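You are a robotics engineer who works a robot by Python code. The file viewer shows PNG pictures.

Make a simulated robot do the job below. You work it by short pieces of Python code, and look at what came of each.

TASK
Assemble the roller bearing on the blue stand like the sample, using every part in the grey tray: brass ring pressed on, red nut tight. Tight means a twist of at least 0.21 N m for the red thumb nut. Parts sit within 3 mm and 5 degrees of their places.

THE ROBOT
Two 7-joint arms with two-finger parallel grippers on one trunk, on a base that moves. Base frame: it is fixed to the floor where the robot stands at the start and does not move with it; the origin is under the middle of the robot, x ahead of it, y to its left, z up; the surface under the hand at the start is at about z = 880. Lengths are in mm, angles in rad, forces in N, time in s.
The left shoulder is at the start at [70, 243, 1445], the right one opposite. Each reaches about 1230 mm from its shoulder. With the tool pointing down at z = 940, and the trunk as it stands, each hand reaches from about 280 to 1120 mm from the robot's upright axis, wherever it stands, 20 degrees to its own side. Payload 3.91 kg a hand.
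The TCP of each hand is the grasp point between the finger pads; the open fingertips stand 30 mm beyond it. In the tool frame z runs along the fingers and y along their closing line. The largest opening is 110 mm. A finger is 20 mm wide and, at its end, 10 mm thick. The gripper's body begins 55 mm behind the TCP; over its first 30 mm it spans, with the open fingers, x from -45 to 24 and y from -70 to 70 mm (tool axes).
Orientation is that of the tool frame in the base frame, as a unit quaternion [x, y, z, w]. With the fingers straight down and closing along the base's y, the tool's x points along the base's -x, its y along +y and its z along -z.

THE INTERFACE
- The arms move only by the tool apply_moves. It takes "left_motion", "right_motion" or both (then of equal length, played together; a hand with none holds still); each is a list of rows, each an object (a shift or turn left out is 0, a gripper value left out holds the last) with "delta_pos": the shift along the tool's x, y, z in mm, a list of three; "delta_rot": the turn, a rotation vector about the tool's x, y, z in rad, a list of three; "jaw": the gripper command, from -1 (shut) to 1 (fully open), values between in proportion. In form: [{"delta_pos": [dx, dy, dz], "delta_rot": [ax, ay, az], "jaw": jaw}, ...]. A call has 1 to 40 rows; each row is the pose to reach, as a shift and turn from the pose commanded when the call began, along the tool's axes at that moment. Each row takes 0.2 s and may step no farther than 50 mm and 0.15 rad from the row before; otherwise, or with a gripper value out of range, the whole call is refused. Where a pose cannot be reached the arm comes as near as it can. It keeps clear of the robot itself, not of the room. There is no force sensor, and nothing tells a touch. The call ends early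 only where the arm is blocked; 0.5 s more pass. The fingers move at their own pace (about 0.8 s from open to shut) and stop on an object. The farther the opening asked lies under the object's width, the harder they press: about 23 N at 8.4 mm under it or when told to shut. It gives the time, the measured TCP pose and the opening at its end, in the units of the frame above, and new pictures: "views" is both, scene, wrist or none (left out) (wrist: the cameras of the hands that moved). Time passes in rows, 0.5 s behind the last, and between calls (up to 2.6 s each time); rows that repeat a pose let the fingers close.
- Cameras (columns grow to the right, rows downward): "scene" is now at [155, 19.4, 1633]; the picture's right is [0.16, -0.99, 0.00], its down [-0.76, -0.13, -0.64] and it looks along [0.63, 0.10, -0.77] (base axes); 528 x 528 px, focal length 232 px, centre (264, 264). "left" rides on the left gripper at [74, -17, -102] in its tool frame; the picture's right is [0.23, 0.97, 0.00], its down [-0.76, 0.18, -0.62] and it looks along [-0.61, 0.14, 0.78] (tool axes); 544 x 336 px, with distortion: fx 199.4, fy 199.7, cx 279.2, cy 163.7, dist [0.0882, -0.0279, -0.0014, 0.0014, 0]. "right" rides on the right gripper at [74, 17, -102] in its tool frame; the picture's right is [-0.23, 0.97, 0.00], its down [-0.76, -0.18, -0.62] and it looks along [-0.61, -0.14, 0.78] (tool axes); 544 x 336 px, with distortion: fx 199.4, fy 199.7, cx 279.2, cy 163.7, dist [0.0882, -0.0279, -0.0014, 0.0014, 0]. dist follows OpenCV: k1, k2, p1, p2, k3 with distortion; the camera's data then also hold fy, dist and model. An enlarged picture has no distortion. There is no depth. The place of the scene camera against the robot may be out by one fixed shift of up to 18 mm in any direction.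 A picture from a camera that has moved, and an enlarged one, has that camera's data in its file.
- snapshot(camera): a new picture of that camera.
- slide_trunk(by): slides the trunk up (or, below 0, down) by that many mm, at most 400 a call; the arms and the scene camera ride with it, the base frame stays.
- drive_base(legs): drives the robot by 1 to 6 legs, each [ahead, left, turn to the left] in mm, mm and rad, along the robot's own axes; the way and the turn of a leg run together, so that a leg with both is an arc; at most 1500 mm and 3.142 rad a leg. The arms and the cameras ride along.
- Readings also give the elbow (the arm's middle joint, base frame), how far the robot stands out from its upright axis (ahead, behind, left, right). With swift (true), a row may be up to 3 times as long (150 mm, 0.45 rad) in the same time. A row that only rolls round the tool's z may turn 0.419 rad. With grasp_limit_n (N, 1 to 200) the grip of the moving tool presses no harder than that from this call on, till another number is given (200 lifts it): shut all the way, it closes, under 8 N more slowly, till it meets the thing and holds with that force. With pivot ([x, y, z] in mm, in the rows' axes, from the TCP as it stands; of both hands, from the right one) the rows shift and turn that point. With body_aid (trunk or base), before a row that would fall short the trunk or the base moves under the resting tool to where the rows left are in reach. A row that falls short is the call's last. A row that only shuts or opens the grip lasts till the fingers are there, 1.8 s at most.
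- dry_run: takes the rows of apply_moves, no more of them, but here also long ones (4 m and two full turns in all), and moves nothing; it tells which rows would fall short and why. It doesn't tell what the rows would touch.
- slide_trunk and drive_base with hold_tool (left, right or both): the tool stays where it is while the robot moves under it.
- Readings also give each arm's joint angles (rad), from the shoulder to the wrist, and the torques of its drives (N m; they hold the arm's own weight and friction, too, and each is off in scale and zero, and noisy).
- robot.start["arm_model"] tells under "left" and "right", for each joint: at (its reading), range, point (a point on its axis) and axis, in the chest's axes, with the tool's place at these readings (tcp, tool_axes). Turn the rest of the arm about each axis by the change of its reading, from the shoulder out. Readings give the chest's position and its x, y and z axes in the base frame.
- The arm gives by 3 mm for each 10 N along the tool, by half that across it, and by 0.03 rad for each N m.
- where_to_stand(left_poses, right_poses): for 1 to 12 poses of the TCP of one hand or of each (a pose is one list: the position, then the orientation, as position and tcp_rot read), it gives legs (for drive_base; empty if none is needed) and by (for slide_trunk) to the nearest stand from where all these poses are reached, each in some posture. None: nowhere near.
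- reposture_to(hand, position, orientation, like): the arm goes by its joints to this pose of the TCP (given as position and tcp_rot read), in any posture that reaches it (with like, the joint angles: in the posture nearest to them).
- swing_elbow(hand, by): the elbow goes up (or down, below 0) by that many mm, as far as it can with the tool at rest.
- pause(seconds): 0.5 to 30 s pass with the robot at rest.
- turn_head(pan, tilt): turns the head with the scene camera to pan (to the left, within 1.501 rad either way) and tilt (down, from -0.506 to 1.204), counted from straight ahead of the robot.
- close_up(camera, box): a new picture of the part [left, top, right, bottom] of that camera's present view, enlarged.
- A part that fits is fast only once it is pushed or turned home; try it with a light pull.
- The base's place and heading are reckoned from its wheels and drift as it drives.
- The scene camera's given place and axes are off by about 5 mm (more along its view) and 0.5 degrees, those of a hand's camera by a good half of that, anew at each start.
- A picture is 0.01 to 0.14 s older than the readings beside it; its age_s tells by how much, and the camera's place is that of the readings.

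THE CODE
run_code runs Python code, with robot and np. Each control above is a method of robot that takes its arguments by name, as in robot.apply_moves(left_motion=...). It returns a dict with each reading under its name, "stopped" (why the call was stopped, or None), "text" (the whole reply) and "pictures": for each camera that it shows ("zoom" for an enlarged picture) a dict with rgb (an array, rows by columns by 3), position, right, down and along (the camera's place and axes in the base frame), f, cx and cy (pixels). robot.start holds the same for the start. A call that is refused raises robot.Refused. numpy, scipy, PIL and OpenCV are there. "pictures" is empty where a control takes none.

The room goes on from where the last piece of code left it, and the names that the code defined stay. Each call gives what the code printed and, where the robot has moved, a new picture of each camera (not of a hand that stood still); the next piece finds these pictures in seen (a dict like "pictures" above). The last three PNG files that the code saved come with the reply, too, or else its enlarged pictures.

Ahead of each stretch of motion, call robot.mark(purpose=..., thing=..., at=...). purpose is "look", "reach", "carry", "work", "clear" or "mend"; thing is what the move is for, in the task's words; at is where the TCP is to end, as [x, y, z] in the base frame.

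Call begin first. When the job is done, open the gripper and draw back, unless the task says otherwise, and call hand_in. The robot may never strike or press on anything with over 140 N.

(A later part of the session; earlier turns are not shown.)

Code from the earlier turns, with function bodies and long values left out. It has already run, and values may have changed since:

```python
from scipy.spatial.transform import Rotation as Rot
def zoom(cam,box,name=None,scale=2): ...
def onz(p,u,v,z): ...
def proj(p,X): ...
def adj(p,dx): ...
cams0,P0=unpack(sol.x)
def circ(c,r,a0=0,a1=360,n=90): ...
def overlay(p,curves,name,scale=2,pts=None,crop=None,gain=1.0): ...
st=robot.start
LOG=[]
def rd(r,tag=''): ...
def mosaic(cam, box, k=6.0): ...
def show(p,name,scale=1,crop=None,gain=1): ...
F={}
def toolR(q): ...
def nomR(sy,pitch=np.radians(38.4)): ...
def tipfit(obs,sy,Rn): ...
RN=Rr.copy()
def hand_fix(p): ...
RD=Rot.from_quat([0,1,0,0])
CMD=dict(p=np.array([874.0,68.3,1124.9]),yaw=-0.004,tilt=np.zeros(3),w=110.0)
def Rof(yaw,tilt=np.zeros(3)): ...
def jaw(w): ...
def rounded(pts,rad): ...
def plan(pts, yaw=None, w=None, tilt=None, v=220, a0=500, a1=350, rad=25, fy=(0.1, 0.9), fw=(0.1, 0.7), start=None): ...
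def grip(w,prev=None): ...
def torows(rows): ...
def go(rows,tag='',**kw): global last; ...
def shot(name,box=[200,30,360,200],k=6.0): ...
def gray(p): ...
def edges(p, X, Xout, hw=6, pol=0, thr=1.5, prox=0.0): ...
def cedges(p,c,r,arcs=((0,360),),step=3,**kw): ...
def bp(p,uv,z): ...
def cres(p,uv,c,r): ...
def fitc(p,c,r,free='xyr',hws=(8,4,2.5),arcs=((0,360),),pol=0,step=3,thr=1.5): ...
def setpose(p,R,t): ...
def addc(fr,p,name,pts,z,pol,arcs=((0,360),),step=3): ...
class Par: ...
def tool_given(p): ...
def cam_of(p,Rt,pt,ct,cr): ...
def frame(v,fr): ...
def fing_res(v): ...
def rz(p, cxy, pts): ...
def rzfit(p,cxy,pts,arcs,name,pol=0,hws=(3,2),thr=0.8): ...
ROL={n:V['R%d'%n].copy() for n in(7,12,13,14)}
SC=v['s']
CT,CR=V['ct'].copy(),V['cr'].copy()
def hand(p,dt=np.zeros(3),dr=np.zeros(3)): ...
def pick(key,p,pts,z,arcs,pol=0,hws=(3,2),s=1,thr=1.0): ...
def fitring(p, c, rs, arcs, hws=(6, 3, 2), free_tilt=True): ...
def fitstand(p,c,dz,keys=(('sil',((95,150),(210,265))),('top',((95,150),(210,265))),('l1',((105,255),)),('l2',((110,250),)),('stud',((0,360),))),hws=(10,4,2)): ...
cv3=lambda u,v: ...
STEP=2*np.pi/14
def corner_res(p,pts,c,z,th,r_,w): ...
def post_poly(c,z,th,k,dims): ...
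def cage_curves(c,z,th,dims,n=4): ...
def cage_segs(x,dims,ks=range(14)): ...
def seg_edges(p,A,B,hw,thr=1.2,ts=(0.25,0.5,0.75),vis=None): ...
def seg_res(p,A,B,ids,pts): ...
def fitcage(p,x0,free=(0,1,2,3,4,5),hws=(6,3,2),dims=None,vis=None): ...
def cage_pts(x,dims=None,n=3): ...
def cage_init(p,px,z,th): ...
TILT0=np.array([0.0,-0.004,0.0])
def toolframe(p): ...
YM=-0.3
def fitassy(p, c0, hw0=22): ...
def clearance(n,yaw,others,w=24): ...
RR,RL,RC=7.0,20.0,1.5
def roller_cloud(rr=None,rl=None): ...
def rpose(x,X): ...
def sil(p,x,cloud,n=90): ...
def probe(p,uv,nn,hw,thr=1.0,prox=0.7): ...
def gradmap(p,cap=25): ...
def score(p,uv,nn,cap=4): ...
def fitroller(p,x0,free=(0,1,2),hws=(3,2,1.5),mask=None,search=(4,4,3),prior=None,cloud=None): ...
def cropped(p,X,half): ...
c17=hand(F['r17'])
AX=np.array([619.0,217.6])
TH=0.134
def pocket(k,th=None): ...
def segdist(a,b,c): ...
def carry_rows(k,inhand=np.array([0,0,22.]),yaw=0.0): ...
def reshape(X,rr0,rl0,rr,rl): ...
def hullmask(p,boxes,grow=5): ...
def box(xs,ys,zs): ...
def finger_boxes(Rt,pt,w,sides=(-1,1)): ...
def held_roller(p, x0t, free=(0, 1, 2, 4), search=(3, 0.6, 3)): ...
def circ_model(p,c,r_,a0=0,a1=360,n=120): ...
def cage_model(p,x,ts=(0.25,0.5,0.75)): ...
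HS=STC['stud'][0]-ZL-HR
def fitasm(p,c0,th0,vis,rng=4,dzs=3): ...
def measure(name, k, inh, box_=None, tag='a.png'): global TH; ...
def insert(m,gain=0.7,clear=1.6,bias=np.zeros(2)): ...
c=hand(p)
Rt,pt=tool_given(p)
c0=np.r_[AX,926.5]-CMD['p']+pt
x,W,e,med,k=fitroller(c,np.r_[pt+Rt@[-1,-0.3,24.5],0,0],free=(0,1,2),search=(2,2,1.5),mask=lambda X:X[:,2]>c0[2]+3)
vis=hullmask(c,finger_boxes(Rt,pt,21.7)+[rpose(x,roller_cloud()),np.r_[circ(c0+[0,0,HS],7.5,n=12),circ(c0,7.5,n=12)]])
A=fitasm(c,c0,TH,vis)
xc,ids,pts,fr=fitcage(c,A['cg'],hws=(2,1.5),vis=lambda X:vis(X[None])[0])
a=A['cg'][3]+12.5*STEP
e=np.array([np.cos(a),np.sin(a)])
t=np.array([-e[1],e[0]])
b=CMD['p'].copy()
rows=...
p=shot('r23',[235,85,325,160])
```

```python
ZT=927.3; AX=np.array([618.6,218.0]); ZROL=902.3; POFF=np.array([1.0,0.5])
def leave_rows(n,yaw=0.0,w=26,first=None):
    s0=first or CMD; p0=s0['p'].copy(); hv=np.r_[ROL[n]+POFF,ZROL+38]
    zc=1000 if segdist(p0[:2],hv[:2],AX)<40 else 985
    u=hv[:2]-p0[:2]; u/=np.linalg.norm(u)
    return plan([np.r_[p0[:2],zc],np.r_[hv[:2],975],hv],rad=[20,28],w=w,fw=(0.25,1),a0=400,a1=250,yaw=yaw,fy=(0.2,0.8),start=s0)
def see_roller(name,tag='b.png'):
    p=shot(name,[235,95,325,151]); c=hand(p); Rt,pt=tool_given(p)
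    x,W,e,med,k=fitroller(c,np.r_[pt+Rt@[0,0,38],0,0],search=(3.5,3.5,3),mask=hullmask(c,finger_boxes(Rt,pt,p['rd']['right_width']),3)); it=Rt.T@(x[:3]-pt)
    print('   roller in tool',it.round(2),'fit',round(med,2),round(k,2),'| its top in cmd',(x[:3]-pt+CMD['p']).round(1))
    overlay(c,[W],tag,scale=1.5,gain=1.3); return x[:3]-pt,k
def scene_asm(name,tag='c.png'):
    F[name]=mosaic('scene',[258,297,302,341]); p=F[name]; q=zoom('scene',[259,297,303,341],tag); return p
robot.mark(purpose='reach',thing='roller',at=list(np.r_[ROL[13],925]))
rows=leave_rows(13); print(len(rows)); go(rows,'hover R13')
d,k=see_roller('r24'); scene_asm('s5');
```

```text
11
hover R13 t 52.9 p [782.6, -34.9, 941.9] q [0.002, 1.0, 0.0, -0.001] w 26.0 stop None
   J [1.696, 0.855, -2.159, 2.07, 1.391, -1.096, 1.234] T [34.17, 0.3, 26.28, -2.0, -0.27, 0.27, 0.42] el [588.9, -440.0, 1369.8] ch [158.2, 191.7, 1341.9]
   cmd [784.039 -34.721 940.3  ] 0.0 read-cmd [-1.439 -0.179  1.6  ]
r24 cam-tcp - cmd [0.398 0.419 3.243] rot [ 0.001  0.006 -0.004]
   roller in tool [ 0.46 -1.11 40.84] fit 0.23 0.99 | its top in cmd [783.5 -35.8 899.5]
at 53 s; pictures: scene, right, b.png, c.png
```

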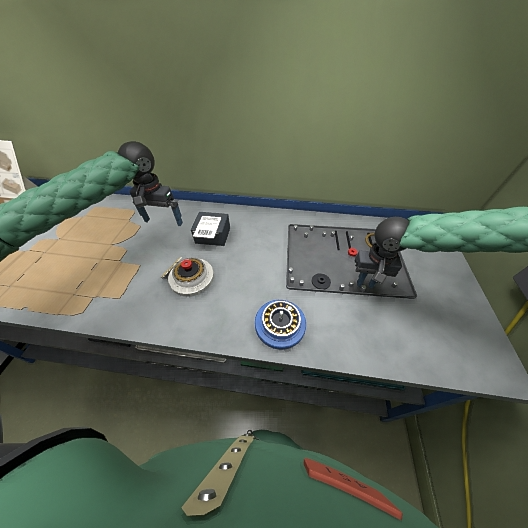

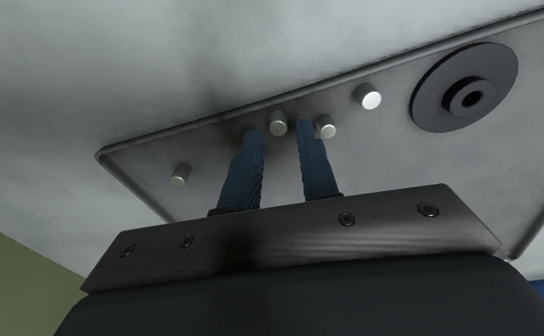

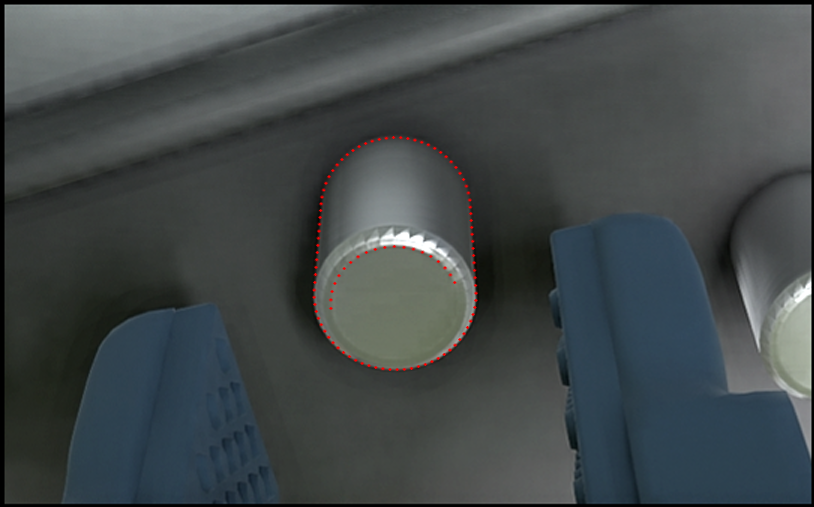

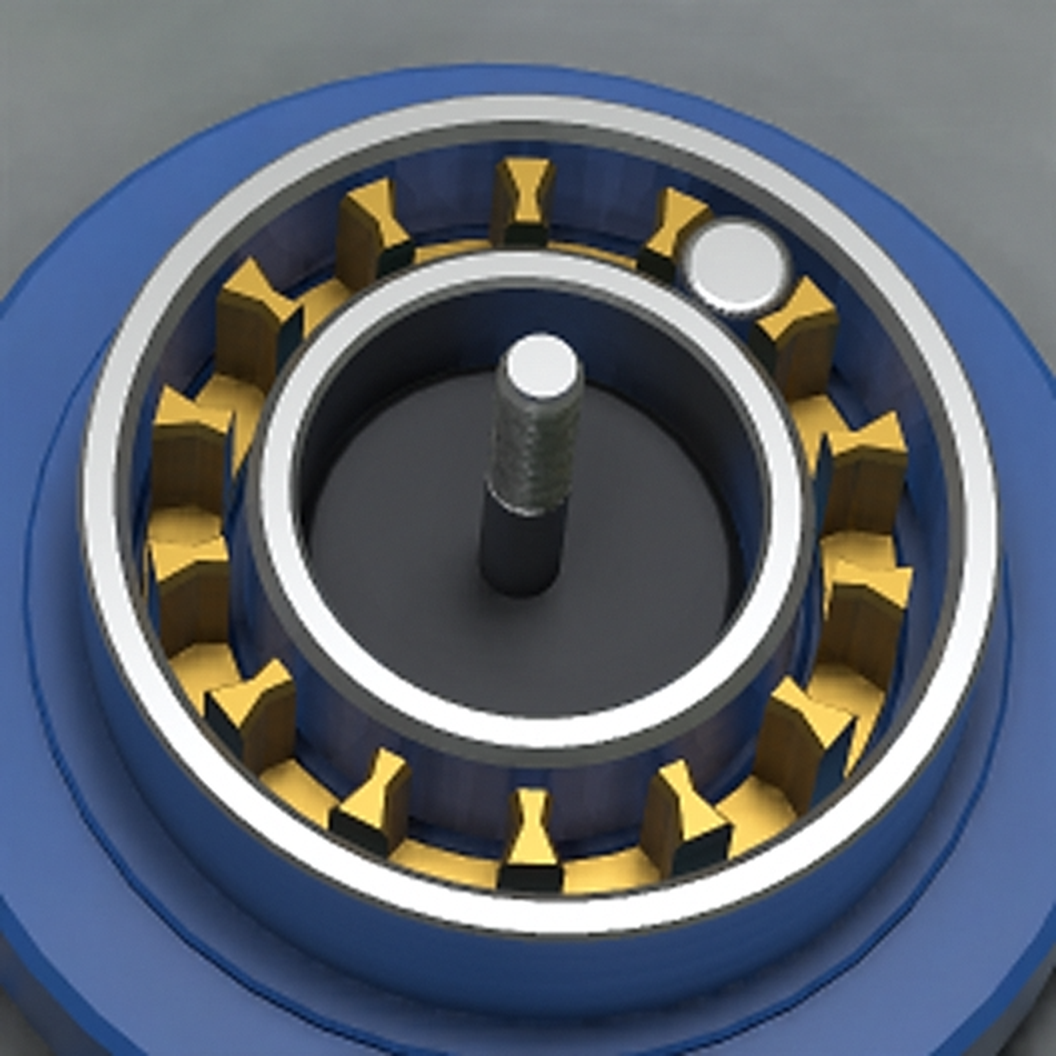

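```python
RR,RL=7.06,20.15
def pick_carry(d,k,tag,yaw=0.0,depth=22.6):
    g=CMD['p']+d+[0,0.3,depth]
    rows=plan([g],a0=300,a1=200); rows+=grip(0,rows); go(rows,'grip '+tag)
    if not 12.2<last['right_width']<14.5: print('NO ROLLER'); return False
    robot.mark(purpose='carry',thing='roller',at=list(np.r_[AX+pocket(k),959]))
    go(carry_rows(k,np.array([0,-0.3,depth]),yaw),tag+' over pocket'); return True
def asm_box(k):
    # part of the raw picture that holds the bearing
    Rt=Rof(CMD['yaw'],CMD['tilt']).as_matrix(); q=dict(st['pictures']['right']); q=setpose(q,Rt@RN,CMD['p']+Rt@CT)
    uv=proj(q,np.r_[circ(np.r_[AX,ZT],57),[CMD['p']-[0,0,10]]]); return [uv[:,0].min(),max(0,uv[:,1].min()),uv[:,0].max(),min(208,uv[:,1].max())]
FILLED=[12]
def measure(name,k,inh,tag='a.png',held=True,rad_aim=40.45):
    global TH
    p=F[name]; c=hand(p); Rt,pt=tool_given(p); w=p['rd']['right_width']; c0=np.r_[AX,ZT]-p['cmd']['p']+pt; M=Rt@RD.as_matrix().T
    occ=finger_boxes(Rt,pt,w)+[np.r_[circ(c0+[0,0,HS],7.5,n=12),circ(c0,7.5,n=12)]]; Ws=[]; out={}
    if held:
        best=None
        for z in inh[2]+np.array([-1.5,0,1.5]):
            t_=held_roller(p,[inh[0],YM,z],free=(0,2),search=(3,0,0))
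            if best is None or t_[3]-t_[2]>best[3]-best[2]: best=t_
        x,W,med,good,q=held_roller(p,RD.inv().apply(best[0][:3]),free=(0,2,4),search=None)
        bot=pt+M@rpose(x,np.array([[0,0,-RL]]))[0]; Ws=[W@M.T+pt]; occ.append(rpose(x,roller_cloud())@M.T+pt)
        out.update(inh=RD.inv().apply(x[:3]),lean=x[4],good=good); print(name,'roller in tool',out['inh'].round(2),'lean %.3f fit %.2f %.2f'%(x[4],med,good))
    vis=hullmask(c,occ); A=fitasm(c,c0,TH,vis); TH=A['cg'][3]
    a=TH+(k+.5)*STEP; e=np.array([np.cos(a),np.sin(a)]); t=np.array([-e[1],e[0]])
    tg=(A['ci'][:2]@e+rad_aim)*e+(A['cg'][:2]@t)*t; ax=A['ci']-pt+p['cmd']['p']
    print('   fit',A['q'],'outer',(A['co']-A['ci'])[:2].round(2),'cage',(A['cg'][:3]-A['ci']).round(2),'th %.3f'%TH,'gap %.2f'%(14.79+(A['co']-A['ci'])[:2]@e),'pocket r %.2f'%(40.7+(A['cg'][:3]-A['ci'])[:2]@e),'axis cmd',ax.round(2))
    if held:
        out['err']=np.r_[bot[:2]-tg,bot[2]-A['ci'][2]]; print('   bottom - aim',out['err'].round(2),'radial %.2f tang %.2f'%(out['err'][:2]@e,out['err'][:2]@t))
    # heights of the rollers already in: their tops seen against the pockets' centres
    hs={}
    for j in FILLED:
        pc=np.r_[(A['cg'][:2]+A['ci'][:2])/2+pocket(j),A['ci'][2]]
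        if vis(circ(pc,7,n=12)).mean()<0.8: continue
        best=(-1,0)
        for dz in np.arange(-4,11,0.25):
            X,nn=circ_model(c,pc+[0,0,dz],RR-RC+0.1,n=40); D=np.array([[a_,b_,0] for a_ in(-.3,0,.3) for b_ in(-.3,0,.3)])
            s=score(c,proj(c,(X[None]+D[:,None]).reshape(-1,3)).reshape(len(D),-1,2),nn[None],cap=10).max()
            if s>best[0]: best=(s,dz)
        hs[j]=float(best[1]); Ws.append(circ(pc+[0,0,best[1]],RR-RC,n=20))
    print('   tops of rollers against the rings',hs)
    overlay(c,A['W']+[np.concatenate(Ws+[circ(np.r_[tg,A['ci'][2]],7,n=16)])],tag,scale=1,gain=1.25)
    out.update(A=A,ax=ax,e=e,hs=hs); return out
if pick_carry(d+[0,0,0.7],2,'R13'):
    shot('r25',asm_box(2)); m=measure('r25',2,[0,YM,22.6],rad_aim=40.6)
```

```text
grip R13 t 54.5 p [781.9, -38.4, 923.1] q [0.001, 1.0, 0.001, 0.001] w 12.8 stop None
   J [1.667, 0.853, -2.164, 2.059, 1.358, -1.079, 1.243] T [32.81, 0.3, 26.96, -2.46, 0.07, 0.06, 0.35] el [594.1, -439.6, 1358.8] ch [158.1, 191.6, 1341.9]
   cmd [783.498 -35.483 922.764] 0.0 read-cmd [-1.598 -2.917  0.336]
R13 over pocket t 57.6 p [631.1, 255.4, 974.1] q [0.001, 1.0, 0.001, 0.001] w 12.8 stop None
   J [1.639, 0.332, -2.011, 2.213, 1.353, -1.201, 1.909] T [35.24, 1.66, 27.55, -1.66, 0.01, 0.11, 0.3] el [737.6, -198.1, 1357.2] ch [158.4, 195.2, 1337.3]
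   cmd [631.498 257.06  974.05 ] 0.0 read-cmd [-0.398 -1.66   0.05 ]
r25 cam-tcp - cmd [ 1.558 -2.095  3.12 ] rot [-0.001  0.002 -0.003]
r25 roller in tool [-0.34 -0.3  21.32] lean 0.011 fit 0.23 0.91
   fit (0.89, 0.92, 0.99) outer [ 0.13 -0.97] cage [ 0.45 -0.01 -1.92] th 0.128 gap 13.91 pocket r 40.83 axis cmd [618.72 218.55 926.67]
   bottom - aim [-0.22 -0.23  5.92] radial -0.28 tang 0.14
   tops of rollers against the rings {12: -1.75}
at 58 s; pictures: scene, right, a.png
```

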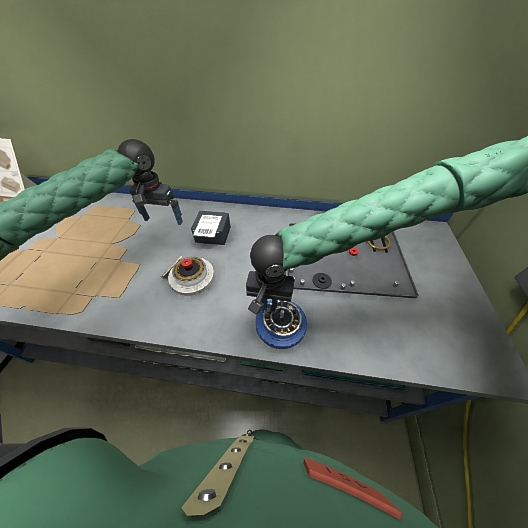

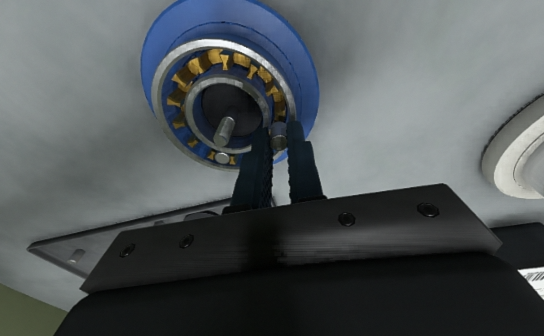

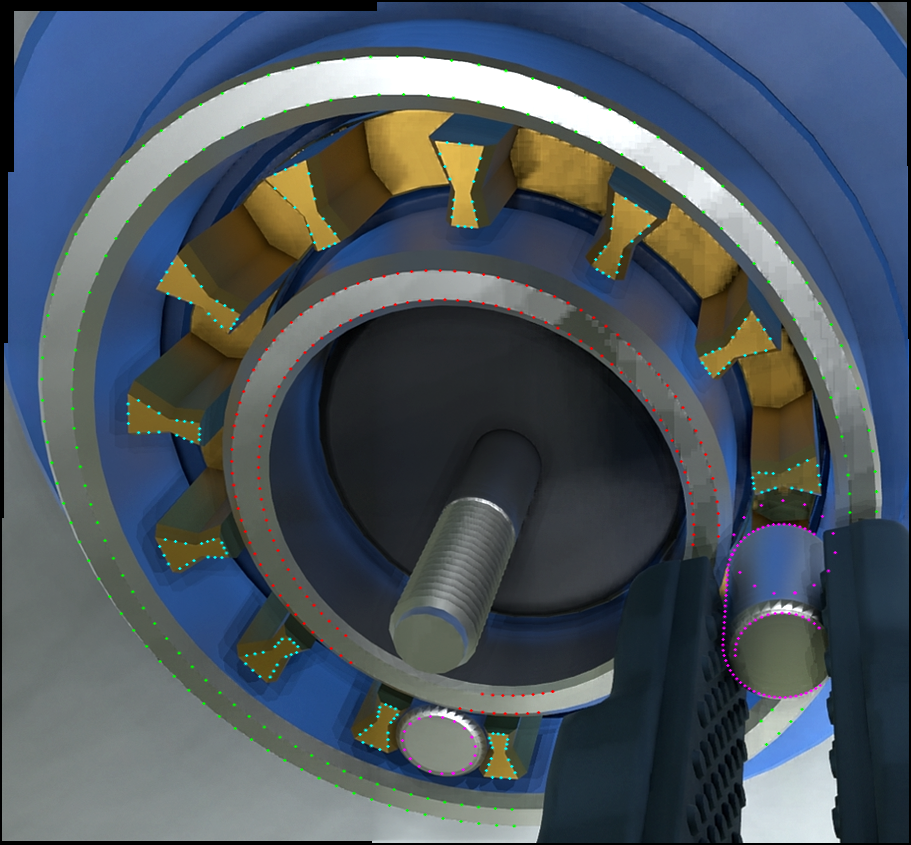

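```python
def insert(m,gain=0.6,clear=1.6,bias=np.zeros(2)):
    b=CMD['p'].copy(); d=-m['err'][:2]*gain+bias; h=m['err'][2]; dz=-(h+m['inh'][2]+RL-30-clear)
    zs=[-max(h-2.0,0.5)*0.6,-(h+1.0),-(h+5.5),dz]
    return [dict(CMD,p=b+np.r_[d,z]) for z in zs]
def entered(name,m,k):
    # the roller's top still where it was in the hand, and the hand down at the rings?
    p=shot(name,asm_box(k)); m2=measure(name,k,m['inh'],tag='a.png')
    ok=np.linalg.norm(m2['inh']-m['inh'])<1.6 and m2['err'][2]<-7 and np.linalg.norm(m2['err'][:2])<1.8
    print('   entered:',ok); return ok,m2
def after_release(name,tag='b.png'):
    p=shot(name,[235,100,325,156]); c=hand(p); Rt,pt=tool_given(p)
    show(p,tag,scale=1.5,gain=1.5)
go(insert(m),'insert R13')
ok,m2=entered('r26',m,2)
if ok:
    robot.mark(purpose='clear',thing='roller',at=list(CMD['p']+[0,0,40]))
    go(grip(22),'release R13'); after_release('r27')
```

```text
insert R13 t 58.7 p [630.2, 255.1, 959.5] q [0.001, 1.0, 0.002, 0.001] w 12.8 stop None
   J [1.616, 0.33, -2.025, 2.203, 1.323, -1.19, 1.913] T [34.95, 5.11, 23.56, -0.27, 0.3, -0.91, 0.45] el [737.0, -198.2, 1345.6] ch [158.4, 195.6, 1337.3]
   cmd [631.629 257.196 958.267] 0.0 read-cmd [-1.429 -2.096  1.233]
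r26 cam-tcp - cmd [ 0.118 -1.353  2.2  ] rot [ 0.005  0.002 -0.003]
r26 roller in tool [-0.23 -0.3  20.9 ] lean -0.009 fit 0.23 0.74
   fit (0.9, 0.91, 1.0) outer [ 0.22 -0.95] cage [ 0.05 -0.31 -1.97] th 0.136 gap 13.95 pocket r 40.42 axis cmd [619.08 218.85 926.32]
   bottom - aim [ 0.45 -0.21 -9.11] radial -0.06 tang -0.49
   tops of rollers against the rings {12: -2.0}
   entered: True
release R13 t 60.1 p [630.2, 253.1, 959.5] q [0.001, 1.0, 0.001, 0.001] w 21.7 stop None
   J [1.616, 0.332, -2.025, 2.203, 1.323, -1.192, 1.911] T [33.55, 2.42, 22.24, -2.62, -0.29, -0.13, 0.37] el [738.0, -198.2, 1345.1] ch [158.0, 195.0, 1337.4]
   cmd [631.629 257.196 958.267] 0.0 read-cmd [-1.429 -4.096  1.233]
r27 cam-tcp - cmd [ 0.419 -2.662  2.069] rot [ 0.001  0.002 -0.003]
at 60 s; pictures: scene, right, a.png, b.png
```

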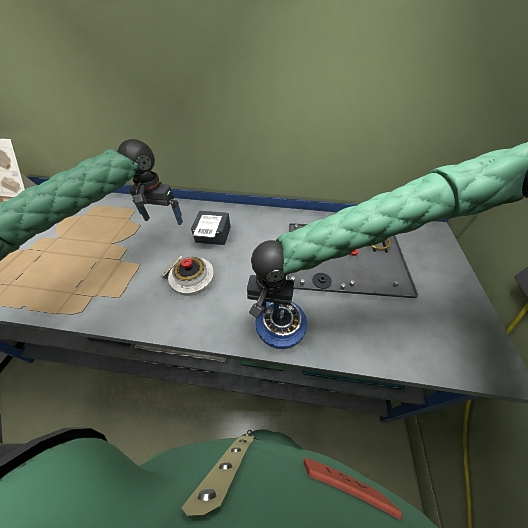

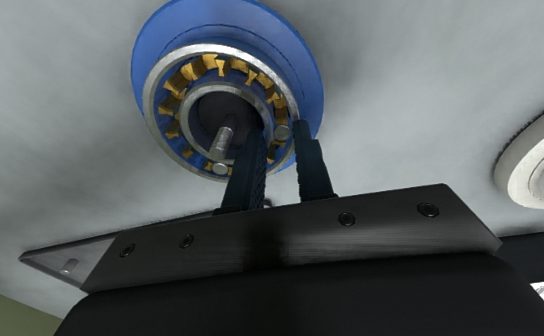

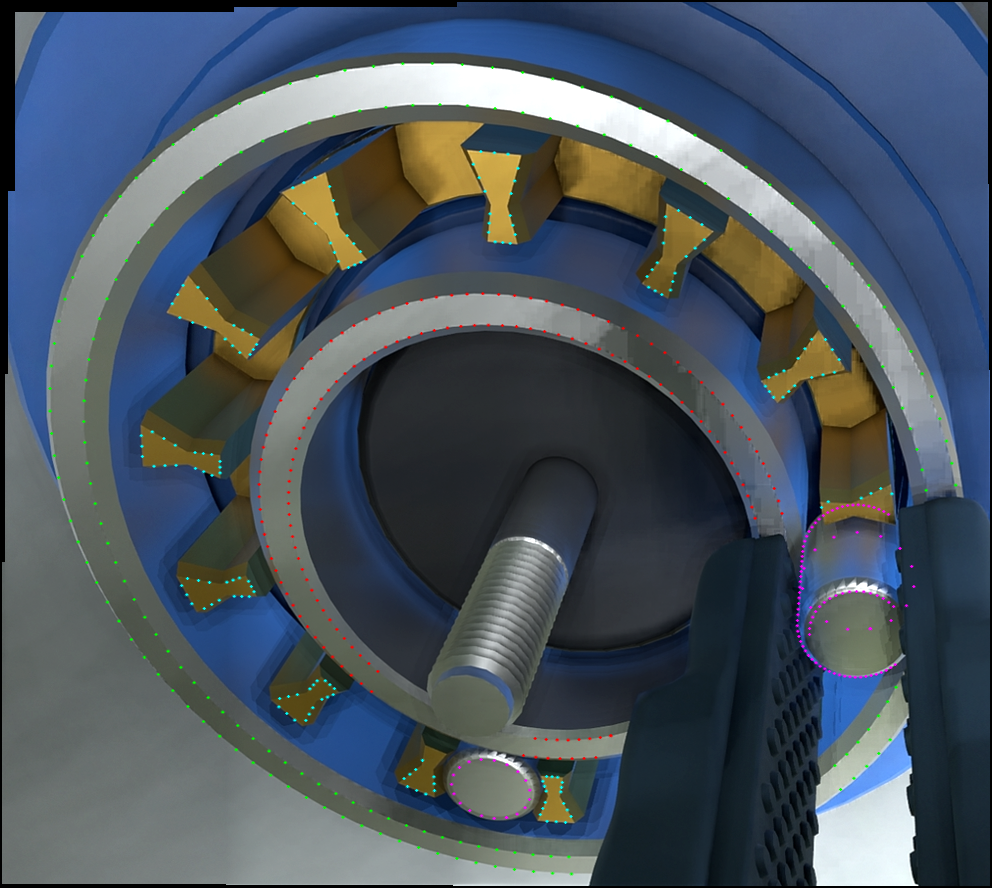

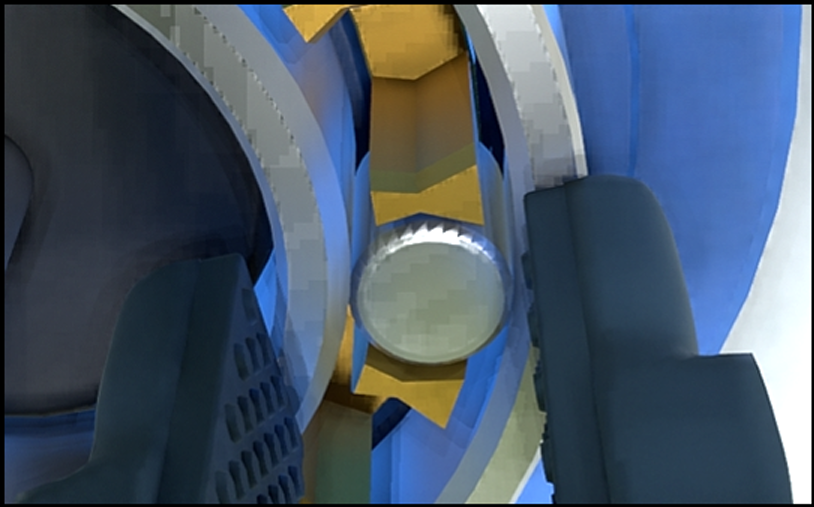

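```python
FILLED=[12,2]; AXS=[]
def drop_height(name,k,m):
    p=F[name]; c=hand(p); Rt,pt=tool_given(p); c0=np.r_[AX,ZT]-p['cmd']['p']+pt
    vis=hullmask(c,finger_boxes(Rt,pt,p['rd']['right_width'])+[np.r_[circ(c0+[0,0,HS],7.5,n=12),circ(c0,7.5,n=12)]]); A=fitasm(c,c0,TH,vis)
    pc=np.r_[(A['cg'][:2]+A['ci'][:2])/2+pocket(k,A['cg'][3]),A['ci'][2]]; best=(-1,0); D=np.array([[a_,b_,0] for a_ in np.arange(-.45,.5,.15) for b_ in np.arange(-.45,.5,.15)])
    for dz in np.arange(-4,12,0.25):
        X,nn=sil(c,np.r_[pc+[0,0,dz],0,0],roller_cloud()); kk=X[:,2]>-2; X=X[kk]+pc+[0,0,dz]; nn=nn[kk]
        X2,n2=circ_model(c,pc+[0,0,dz],RR-RC+0.1,n=40); X=np.r_[X,X2]; nn=np.r_[nn,n2]; kk=vis(X); X,nn=X[kk],nn[kk]
        s=score(c,proj(c,(X[None]+D[:,None]).reshape(-1,3)).reshape(len(D),-1,2),nn[None],cap=10).max()/max(len(X),30)
        if s>best[0]: best=(s,dz)
    print('   roller top against the rings %.2f'%best[1],'outer',(A['co']-A['ci'])[:2].round(2),'cage',(A['cg'][:3]-A['ci']).round(2),'axis cmd',(A['ci']-pt+p['cmd']['p']).round(2))
    AXS.append((k,A['ci']-pt+p['cmd']['p']))
    overlay(c,A['W']+[circ(pc+[0,0,best[1]],RR-RC,n=24)],'b.png',scale=1,gain=1.25); return best[1]
def one_roller(n,k,yaw=0.0,w=26,rad_aim=40.4,start=0):
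    global d,m,m2,fitq
    tag='R%d'%n
    if start<=0:
        robot.mark(purpose='reach',thing='roller',at=list(np.r_[ROL[n],925]))
        go(leave_rows(n,yaw,w),'hover '+tag); d,fitq=see_roller(tag+'a','c.png')
        if fitq<0.8 or np.linalg.norm(d[:2])>4.5 or abs(d[2]+38)>5: print('UNSURE of the roller'); return False
    if start<=1:
        if not pick_carry(d,k,tag,depth=23.0): return False
    if start<=2:
        shot(tag+'b',asm_box(k)); m=measure(tag+'b',k,[0,YM,23.0],rad_aim=rad_aim); AXS.append((k,m['ax']))
        if min(m['A']['q'])<0.7 or m['good']<0.7 or np.linalg.norm(m['err'][:2])>3 or abs(m['lean'])>0.06 or not 20<m['inh'][2]<26: print('UNSURE at the pocket'); return False
    if start<=3:
        go(insert(m,gain=0.75 if np.linalg.norm(m['err'][:2])<1.5 else 0.9),'insert '+tag); ok,m2=entered(tag+'c',m,k)
        if not ok: return False
    robot.mark(purpose='clear',thing='roller',at=list(CMD['p']+[0,0,40]))
    go(grip(22),'release '+tag); shot(tag+'d',asm_box(k)); hgt=drop_height(tag+'d',k,m); FILLED.append(k)
    return hgt<-0.5
print(one_roller(14,4,rad_aim=40.7))
```

```text
STOPPED time: 62.9
left_position: [867.1, 655.2, 1038.6]
left_tcp_rot: [0.001, 1.0, -0.001, -0.001]
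left_width: 110.0
left_joint angles: [0.826, 1.115, -0.829, 1.854, 1.288, -1.696, 0.602]
left_joint torques: [27.81, 24.19, 19.36, 3.38, 0.69, 0.26, 0.49]
left_elbow: [427.6, 907.2, 1182.9]
right_position: [778.9, -61.1, 977.9]
right_tcp_rot: [0.0, 1.0, 0.0, 0.0]
right_width: 25.5
right_joint angles: [1.761, 0.922, -2.161, 2.107, 1.436, -1.134, 1.178]
right_joint torques: [30.71, -2.53, 26.32, -1.22, -0.31, 0.01, 0.42]
right_elbow: [561.9, -464.4, 1386.1]
right joints allow a turn about the tool's z of: [1.745, -4.189]
trunk travel left (down, up): [-785.0, 155.0]
robot x, y, heading: [142.3, 191.7, -0.002]
stands out: [777.0, 270.0, 815.0, 746.0]
chest position: [156.4, 193.8, 1340.3]
chest axes: [[1.0, -0.0032, -0.0081], [0.0032, 1.0, -0.0022], [0.0081, 0.0022, 1.0]]
head pan, tilt: [0.166, 0.866]
stopped in row 12 (right hand): the arm was blocked; the commanded pose is now the measured one
hover R14 t 62.9 p [778.9, -61.1, 977.9] q [0.0, 1.0, 0.0, 0.0] w 25.5 stop stopped in row 12 (right hand): the arm was blocked; the commanded pose is now the measured one
   J [1.761, 0.922, -2.161, 2.107, 1.436, -1.134, 1.178] T [30.71, -2.53, 26.32, -1.22, -0.31, 0.01, 0.42] el [561.9, -464.4, 1386.1] ch [156.4, 193.8, 1340.3]
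   cmd [ 817.191 -138.575  940.3  ] 0.0 read-cmd [-38.291  77.475  37.6  ]
R14a cam-tcp - cmd [-37.31   78.288  38.79 ] rot [-0.003  0.006 -0.   ]
   roller in tool [ 5.15 -0.8  35.02] fit 0.0 0.02 | its top in cmd [ 812.  -139.5  905.3]
UNSURE of the roller
False
at 63 s; pictures: scene, right, c.png
```

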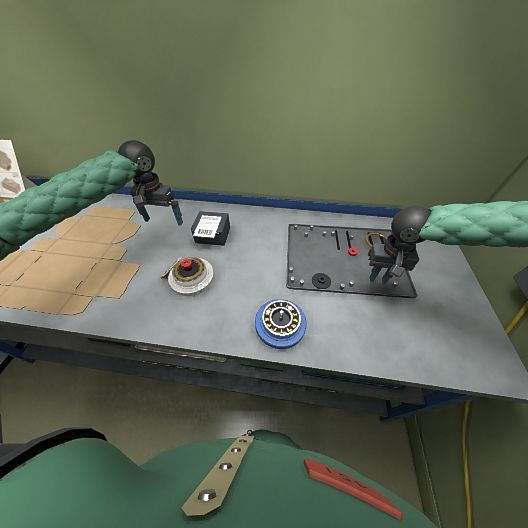

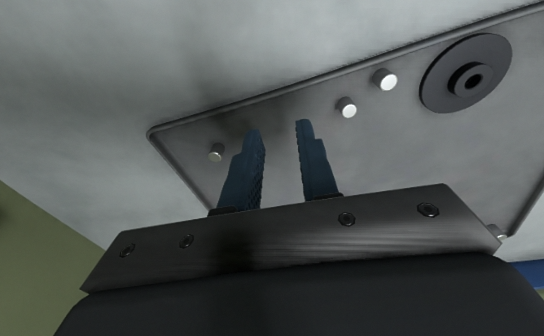

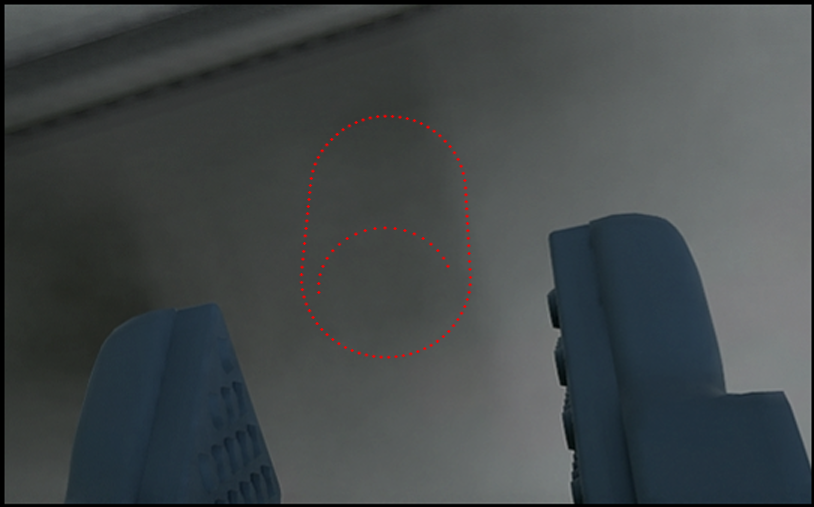

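```python
sc0=adj(st['pictures']['scene'],cams0['s']); scn=adj(seen['scene'],SC)
show(st['pictures']['scene'],'a.png',scale=3,crop=(900,450,1584,1584),gain=1.6)
show(seen['scene'],'b.png',scale=3,crop=(900,450,1584,1584),gain=1.6)
for uv in[(372,420),(375,460),(367,370)]: print(uv,onz(sc0,*uv,0))
print([ (t,l['right_elbow'],l['stands out'][3]) for t,l in LOG if l['right_elbow'][1]<-380])
```

```text
(372, 420) [ 433.436 -573.481    0.   ]
(375, 460) [ 250.084 -566.79     0.   ]
(367, 370) [ 714.612 -575.606    0.   ]
[('hover inner', [632.2, -390.2, 1401.5], 676.0), ('grip inner', [636.2, -392.0, 1362.3], 672.0), ('hover cage', [584.0, -447.8, 1379.1], 732.0), ('grip cage', [596.3, -439.6, 1360.4], 725.0), ('hover R13', [588.9, -440.0, 1369.8], 723.0), ('grip R13', [594.1, -439.6, 1358.8], 722.0), ('hover R14', [561.9, -464.4, 1386.1], 746.0)]
at 63 s; pictures: a.png, b.png
```

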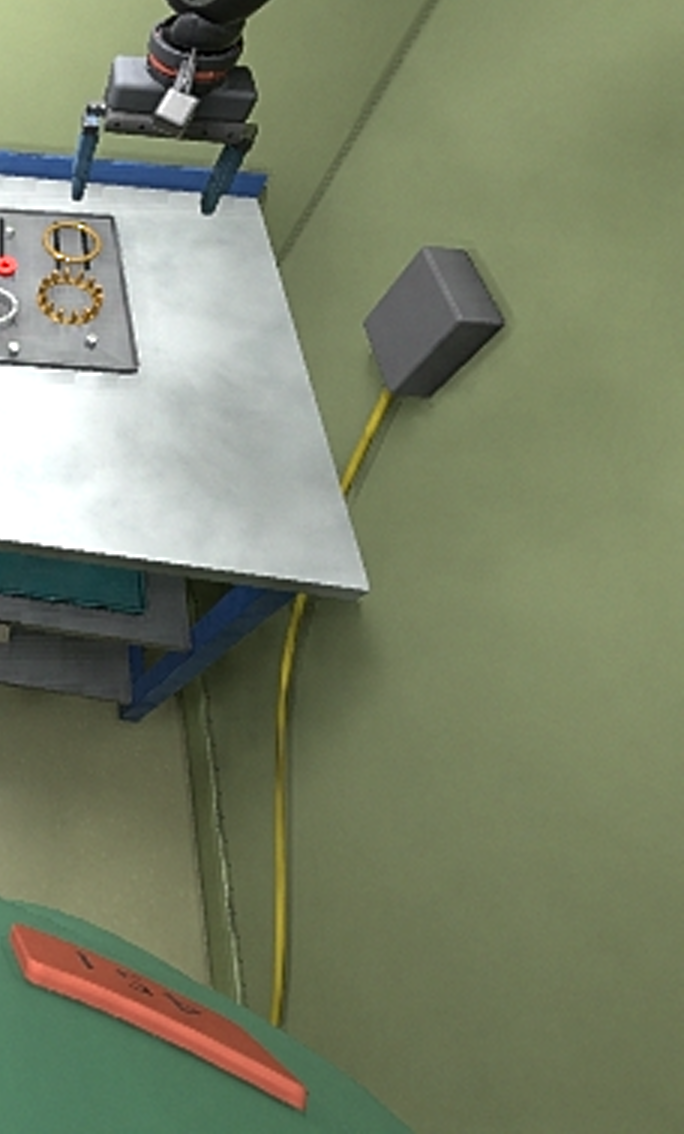

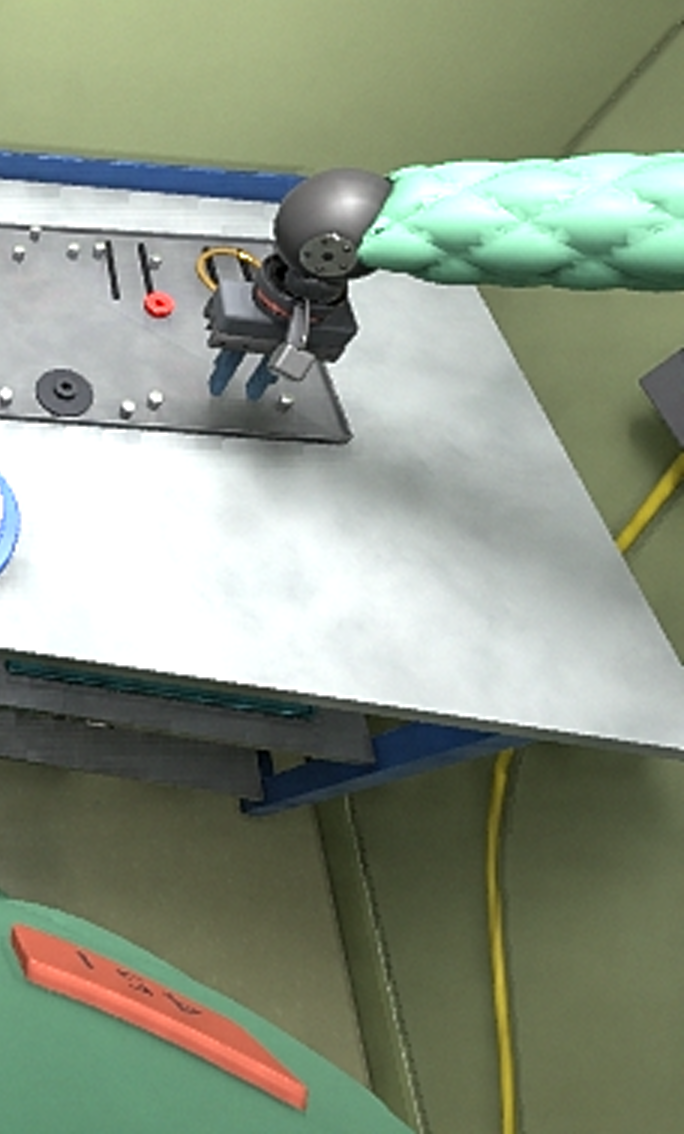

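```python
robot.mark(purpose='mend',thing='roller',at=[779,-61,978])
r=robot.drive_base(legs=[[-40,90,0]],hold_tool='right'); last=r; rd(r,'shift base'); print(r['text'])
CMD.update(p=np.array(r['right_position'],float),yaw=0.0,w=26.0)
p=shot('r30',[195,50,410,170]); show(p,'a.png')
```

```text
shift base t 65.6 p [780.6, -61.2, 977.6] q [-0.002, 1.0, 0.0, -0.002] w 25.5 stop None
   J [1.77, 1.026, -2.168, 1.998, 1.482, -1.138, 0.958] T [31.03, -2.09, 28.92, -2.75, -0.06, 0.0, 0.48] el [482.8, -407.6, 1383.8] ch [119.4, 279.3, 1341.2]
time: 65.6
left_position: [825.5, 745.6, 1038.2]
left_tcp_rot: [-0.001, 1.0, -0.001, -0.002]
left_width: 110.0
left_joint angles: [0.822, 1.115, -0.831, 1.85, 1.286, -1.691, 0.599]
left_joint torques: [26.79, 25.19, 19.9, 3.81, 0.78, 0.3, 0.55]
left_elbow: [388.0, 997.2, 1181.4]
right_position: [780.6, -61.2, 977.6]
right_tcp_rot: [-0.002, 1.0, 0.0, -0.002]
right_width: 25.5
right_joint angles: [1.77, 1.026, -2.168, 1.998, 1.482, -1.138, 0.958]
right_joint torques: [31.03, -2.09, 28.92, -2.75, -0.06, 0.0, 0.48]
right_elbow: [482.8, -407.6, 1383.8]
trunk travel left (down, up): [-789.0, 151.0]
robot x, y, heading: [108.2, 280.9, 0.002]
stands out: [778.0, 270.0, 812.0, 785.0]
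chest position: [119.4, 279.3, 1341.2]
chest axes: [[1.0, -0.0001, -0.0087], [0.0001, 1.0, -0.0002], [0.0087, 0.0002, 1.0]]
head pan, tilt: [0.166, 0.866]
r30 cam-tcp - cmd [1.778 1.565 1.473] rot [-0.002  0.007  0.002]
at 66 s; pictures: scene, left, a.png
```

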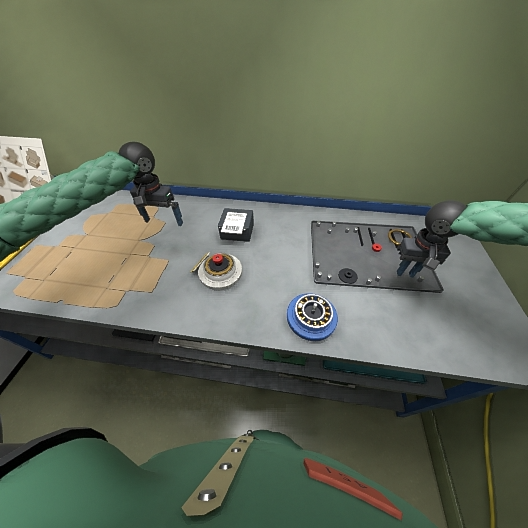

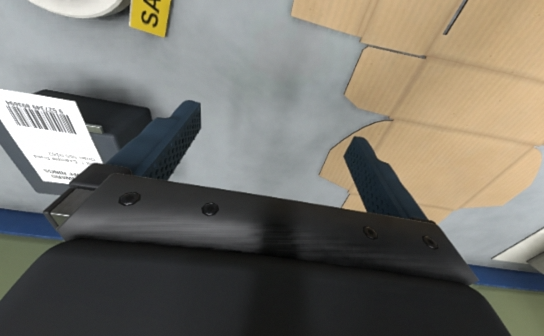

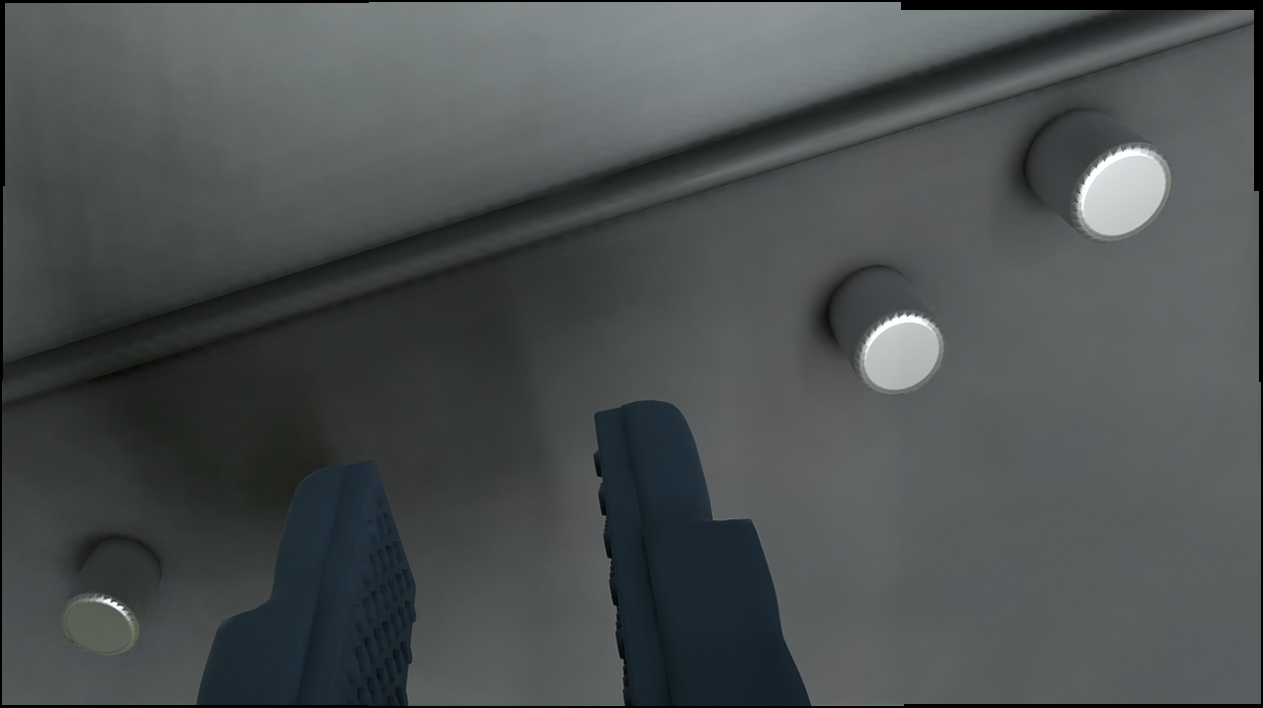

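```python
c=hand(p); Rt,pt=tool_given(p); got={}
for n,uv in{14:(101,626),12:(902,354),11:(1124,194)}.items():
    x,W,e,med,k=fitroller(c,np.r_[onz(c,*uv,903.7),0,0],search=(1,1,3)); got[n]=x[:3]; print(n,x[:3].round(2),round(med,2),round(k,2),'old',ROL[n],onz(c,*uv,903.7)[:2]-ROL[n])
sh=np.mean([onz(c,*uv,903.7)[:2]-ROL[n] for n,uv in{14:(101,626),12:(902,354),11:(1124,194)}.items()],0); print('shift',sh,pt)
def elbow_y(pw):
    s=np.array([175.,37,1341]); w=pw+[0,0,190]; dv=w-s; L=np.linalg.norm(dv); return (s[1]+w[1])/2-np.sqrt(max(521**2-(L/2)**2,0))*0.9*dv[0]/np.hypot(*dv[:2])
print('elbow guess now',elbow_y(pt),'at R14',elbow_y(np.r_[ROL[14],975]),elbow_y(np.r_[ROL[14],925]),'brass',elbow_y(np.array([1018,-112,960.])))
```

```text
14 [ 817.36 -142.05  902.35] 0.29 0.76 old [ 816.191 -139.075] [ 0.849 -2.35 ]
12 [797.24   0.69 899.67] 0.29 0.78 old [794.972   1.791] [ 0.733 -1.61 ]
11 [779.72  32.22 900.8 ] 0.26 0.87 old [778.322  32.398] [-0.077 -1.362]
shift [ 0.502 -1.774] [782.378 -59.635 979.073]
elbow guess now -377.23718170942317 at R14 -390.69063107109264 -385.07254007677574 brass -286.7719589229349
at 66 s; pictures: none, as the robot has not moved
```

```python
CMD.update(p=np.array([782.7,-57.5,977.3]),yaw=-0.005,tilt=np.array([0,-0.003,0.]),w=26.0)
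_go=go
def go(rows,tag='',**kw):
    r=_go(rows,tag,**kw)
    if r['stopped']: raise RuntimeError('stopped: '+str(r['stopped']))
    return r
robot.mark(purpose='reach',thing='roller',at=list(np.r_[ROL[14],925]))
hv=np.r_[ROL[14]+POFF,940]
go(plan([np.r_[hv[:2],972],hv],rad=25,yaw=0,tilt=TILT0,a1=250),'hover R14'); d,fitq=see_roller('R14a','c.png'); print(last['stands out'],last['robot x, y, heading'])
ZT+=2
if fitq>0.8 and np.linalg.norm(d[:2])<4.5 and pick_carry(d,4,'R14',depth=23.0):
    shot('R14b',asm_box(4)); ZT-=2; m=measure('R14b',4,[0,YM,23.0],rad_aim=40.7)
```

```text
hover R14 t 67.9 p [816.0, -141.4, 939.1] q [-0.002, 1.0, 0.0, -0.001] w 25.5 stop None
   J [1.707, 1.082, -2.145, 1.854, 1.497, -1.114, 0.768] T [31.37, -1.34, 28.23, -1.95, -0.16, -0.01, 0.45] el [457.3, -427.7, 1356.9] ch [117.6, 279.3, 1337.9]
   cmd [ 817.191 -138.575  940.   ] 0.0 read-cmd [-1.191 -2.825 -0.9  ]
R14a cam-tcp - cmd [-1.815 -1.546  1.681] rot [0.001 0.005 0.001]
   roller in tool [-1.17 -1.3  38.24] fit 0.24 0.96 | its top in cmd [ 818.3 -139.8  901.8]
[777.0, 270.0, 813.0, 800.0] [108.3, 280.8, 0.002]
grip R14 t 69.3 p [815.9, -142.0, 924.9] q [-0.005, 1.0, 0.001, -0.002] w 12.7 stop None
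   J [1.684, 1.073, -2.143, 1.838, 1.491, -1.096, 0.756] T [30.03, -1.22, 29.12, -3.2, -0.08, 0.06, 0.37] el [460.4, -422.6, 1352.9] ch [117.6, 279.3, 1337.9]
   cmd [ 818.308 -139.546  924.754] 0.0 read-cmd [-2.408 -2.454  0.146]
R14 over pocket t 73.5 p [590.4, 247.5, 978.4] q [-0.005, 1.0, 0.001, -0.002] w 12.7 stop None
   J [1.627, 0.548, -2.032, 2.32, 1.295, -1.225, 1.798] T [33.86, 1.68, 24.41, -0.77, -0.37, 0.24, 0.34] el [658.2, -214.2, 1353.0] ch [117.9, 282.8, 1341.4]
   cmd [596.055 252.365 976.45 ] 0.0 read-cmd [-5.655 -4.865  1.95 ]
R14b cam-tcp - cmd [-4.    -4.302  3.533] rot [-0.     0.008  0.012]
R14b roller in tool [ 0.49 -0.3  23.46] lean 0.004 fit 0.19 0.87
   fit (1.0, 0.94, 0.99) outer [ 0.24 -1.2 ] cage [ 0.01 -0.81 -2.02] th 0.138 gap 13.66 pocket r 40.02 axis cmd [623.66 220.61 925.09]
   bottom - aim [-5.46 -2.22  7.76] radial 1.17 tang 5.78
   tops of rollers against the rings {}
at 74 s; pictures: scene, right, c.png, a.png
```

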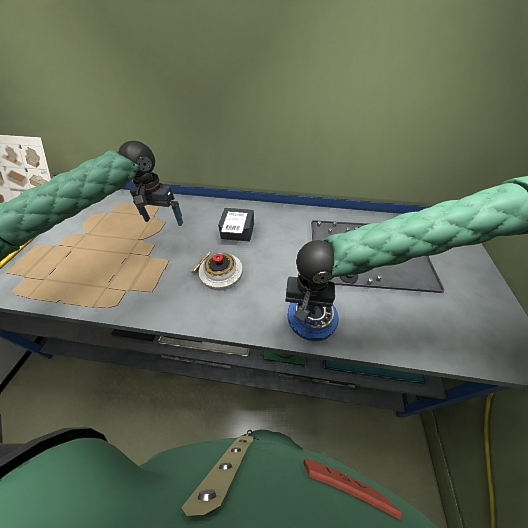

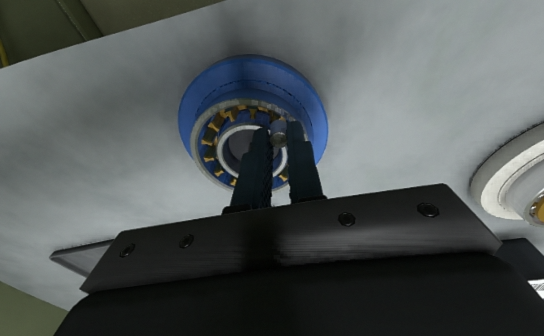

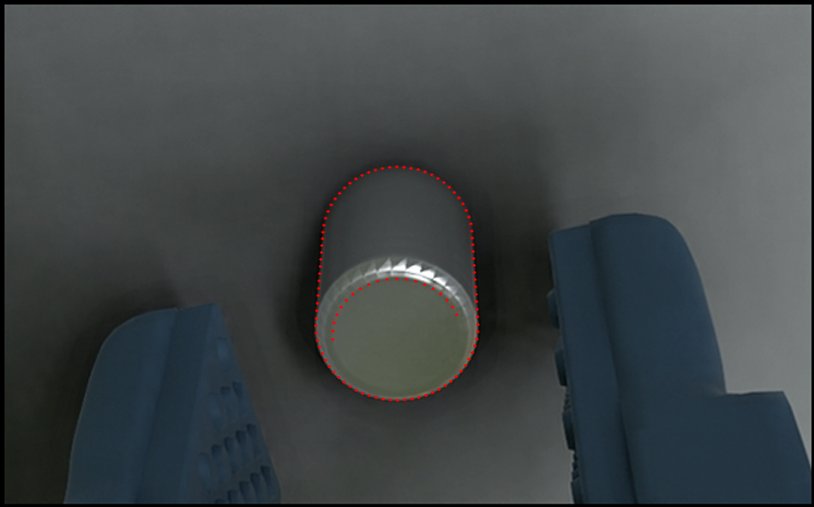

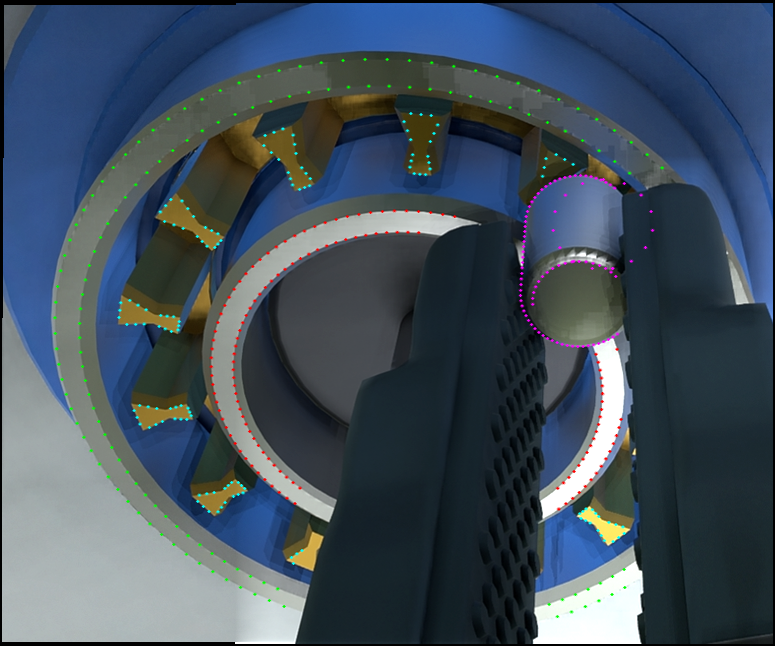

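```python
Rfix=Rot.from_rotvec([0.002,0.004,0.0127]); AX=np.array([618.6,218.2]); ZT=926.7
CMD['p']=Rfix.apply(CMD['p']-m['ax'])+np.r_[AX,ZT]; CMD['yaw']+=0.0127; CMD['tilt']=CMD['tilt']+[0.002,0.004,0]
b=CMD['p'].copy(); dd=-m['err'][:2]; h=m['err'][2]; dz=-(h+m['inh'][2]+RL-30-1.6)
rows=[dict(CMD,p=b+np.r_[dd*f_,z],yaw=0.0,tilt=TILT0) for f_,z in((0.8,-1.5),(1,-(h-3)),(1,-(h+1)),(1,-(h+6)),(1,dz))]
go(rows,'insert R14'); ok,m2=entered('R14c',m,4)
if ok:
    robot.mark(purpose='clear',thing='roller',at=list(CMD['p']+[0,0,40]))
    go(grip(22),'release R14'); shot('R14d',asm_box(4)); hgt=drop_height('R14d',4,m); FILLED.append(4)
```

```text
insert R14 t 74.9 p [596.1, 249.5, 960.1] q [0.002, 1.0, 0.0, 0.002] w 12.7 stop None
   J [1.614, 0.536, -2.056, 2.297, 1.265, -1.204, 1.817] T [33.79, 2.07, 25.9, 0.33, -0.32, 0.09, 0.35] el [659.3, -210.3, 1343.6] ch [119.0, 282.5, 1339.6]
   cmd [596.262 251.721 958.471] 0.0 read-cmd [-0.162 -2.221  1.629]
R14c cam-tcp - cmd [ 2.484 -1.236  3.679] rot [ 0.001  0.001 -0.007]
R14c roller in tool [ 0.55 -0.3  23.37] lean -0.005 fit 0.22 0.72
   fit (0.97, 0.82, 0.99) outer [-0.08 -0.65] cage [-0.08 -0.43 -1.99] th 0.129 gap 14.29 pocket r 40.39 axis cmd [618.04 217.86 925.57]
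   bottom - aim [  0.29  -0.11 -10.62] radial -0.25 tang -0.18
   tops of rollers against the rings {}
   entered: True
release R14 t 75.7 p [595.8, 249.7, 959.8] q [0.002, 1.0, -0.001, 0.002] w 21.5 stop None
   J [1.613, 0.534, -2.056, 2.295, 1.265, -1.204, 1.817] T [32.18, 2.06, 24.06, -0.14, -0.09, 0.25, 0.35] el [659.1, -206.4, 1343.8] ch [119.0, 282.5, 1339.6]
   cmd [596.262 251.721 958.471] 0.0 read-cmd [-0.462 -2.021  1.329]
R14d cam-tcp - cmd [ 2.119 -1.092  3.341] rot [ 0.     0.001 -0.007]
   roller top against the rings -3.25 outer [-0.17 -0.57] cage [-0.39 -0.17 -1.93] axis cmd [618.36 217.69 925.99]
at 76 s; pictures: scene, right, a.png, b.png
```

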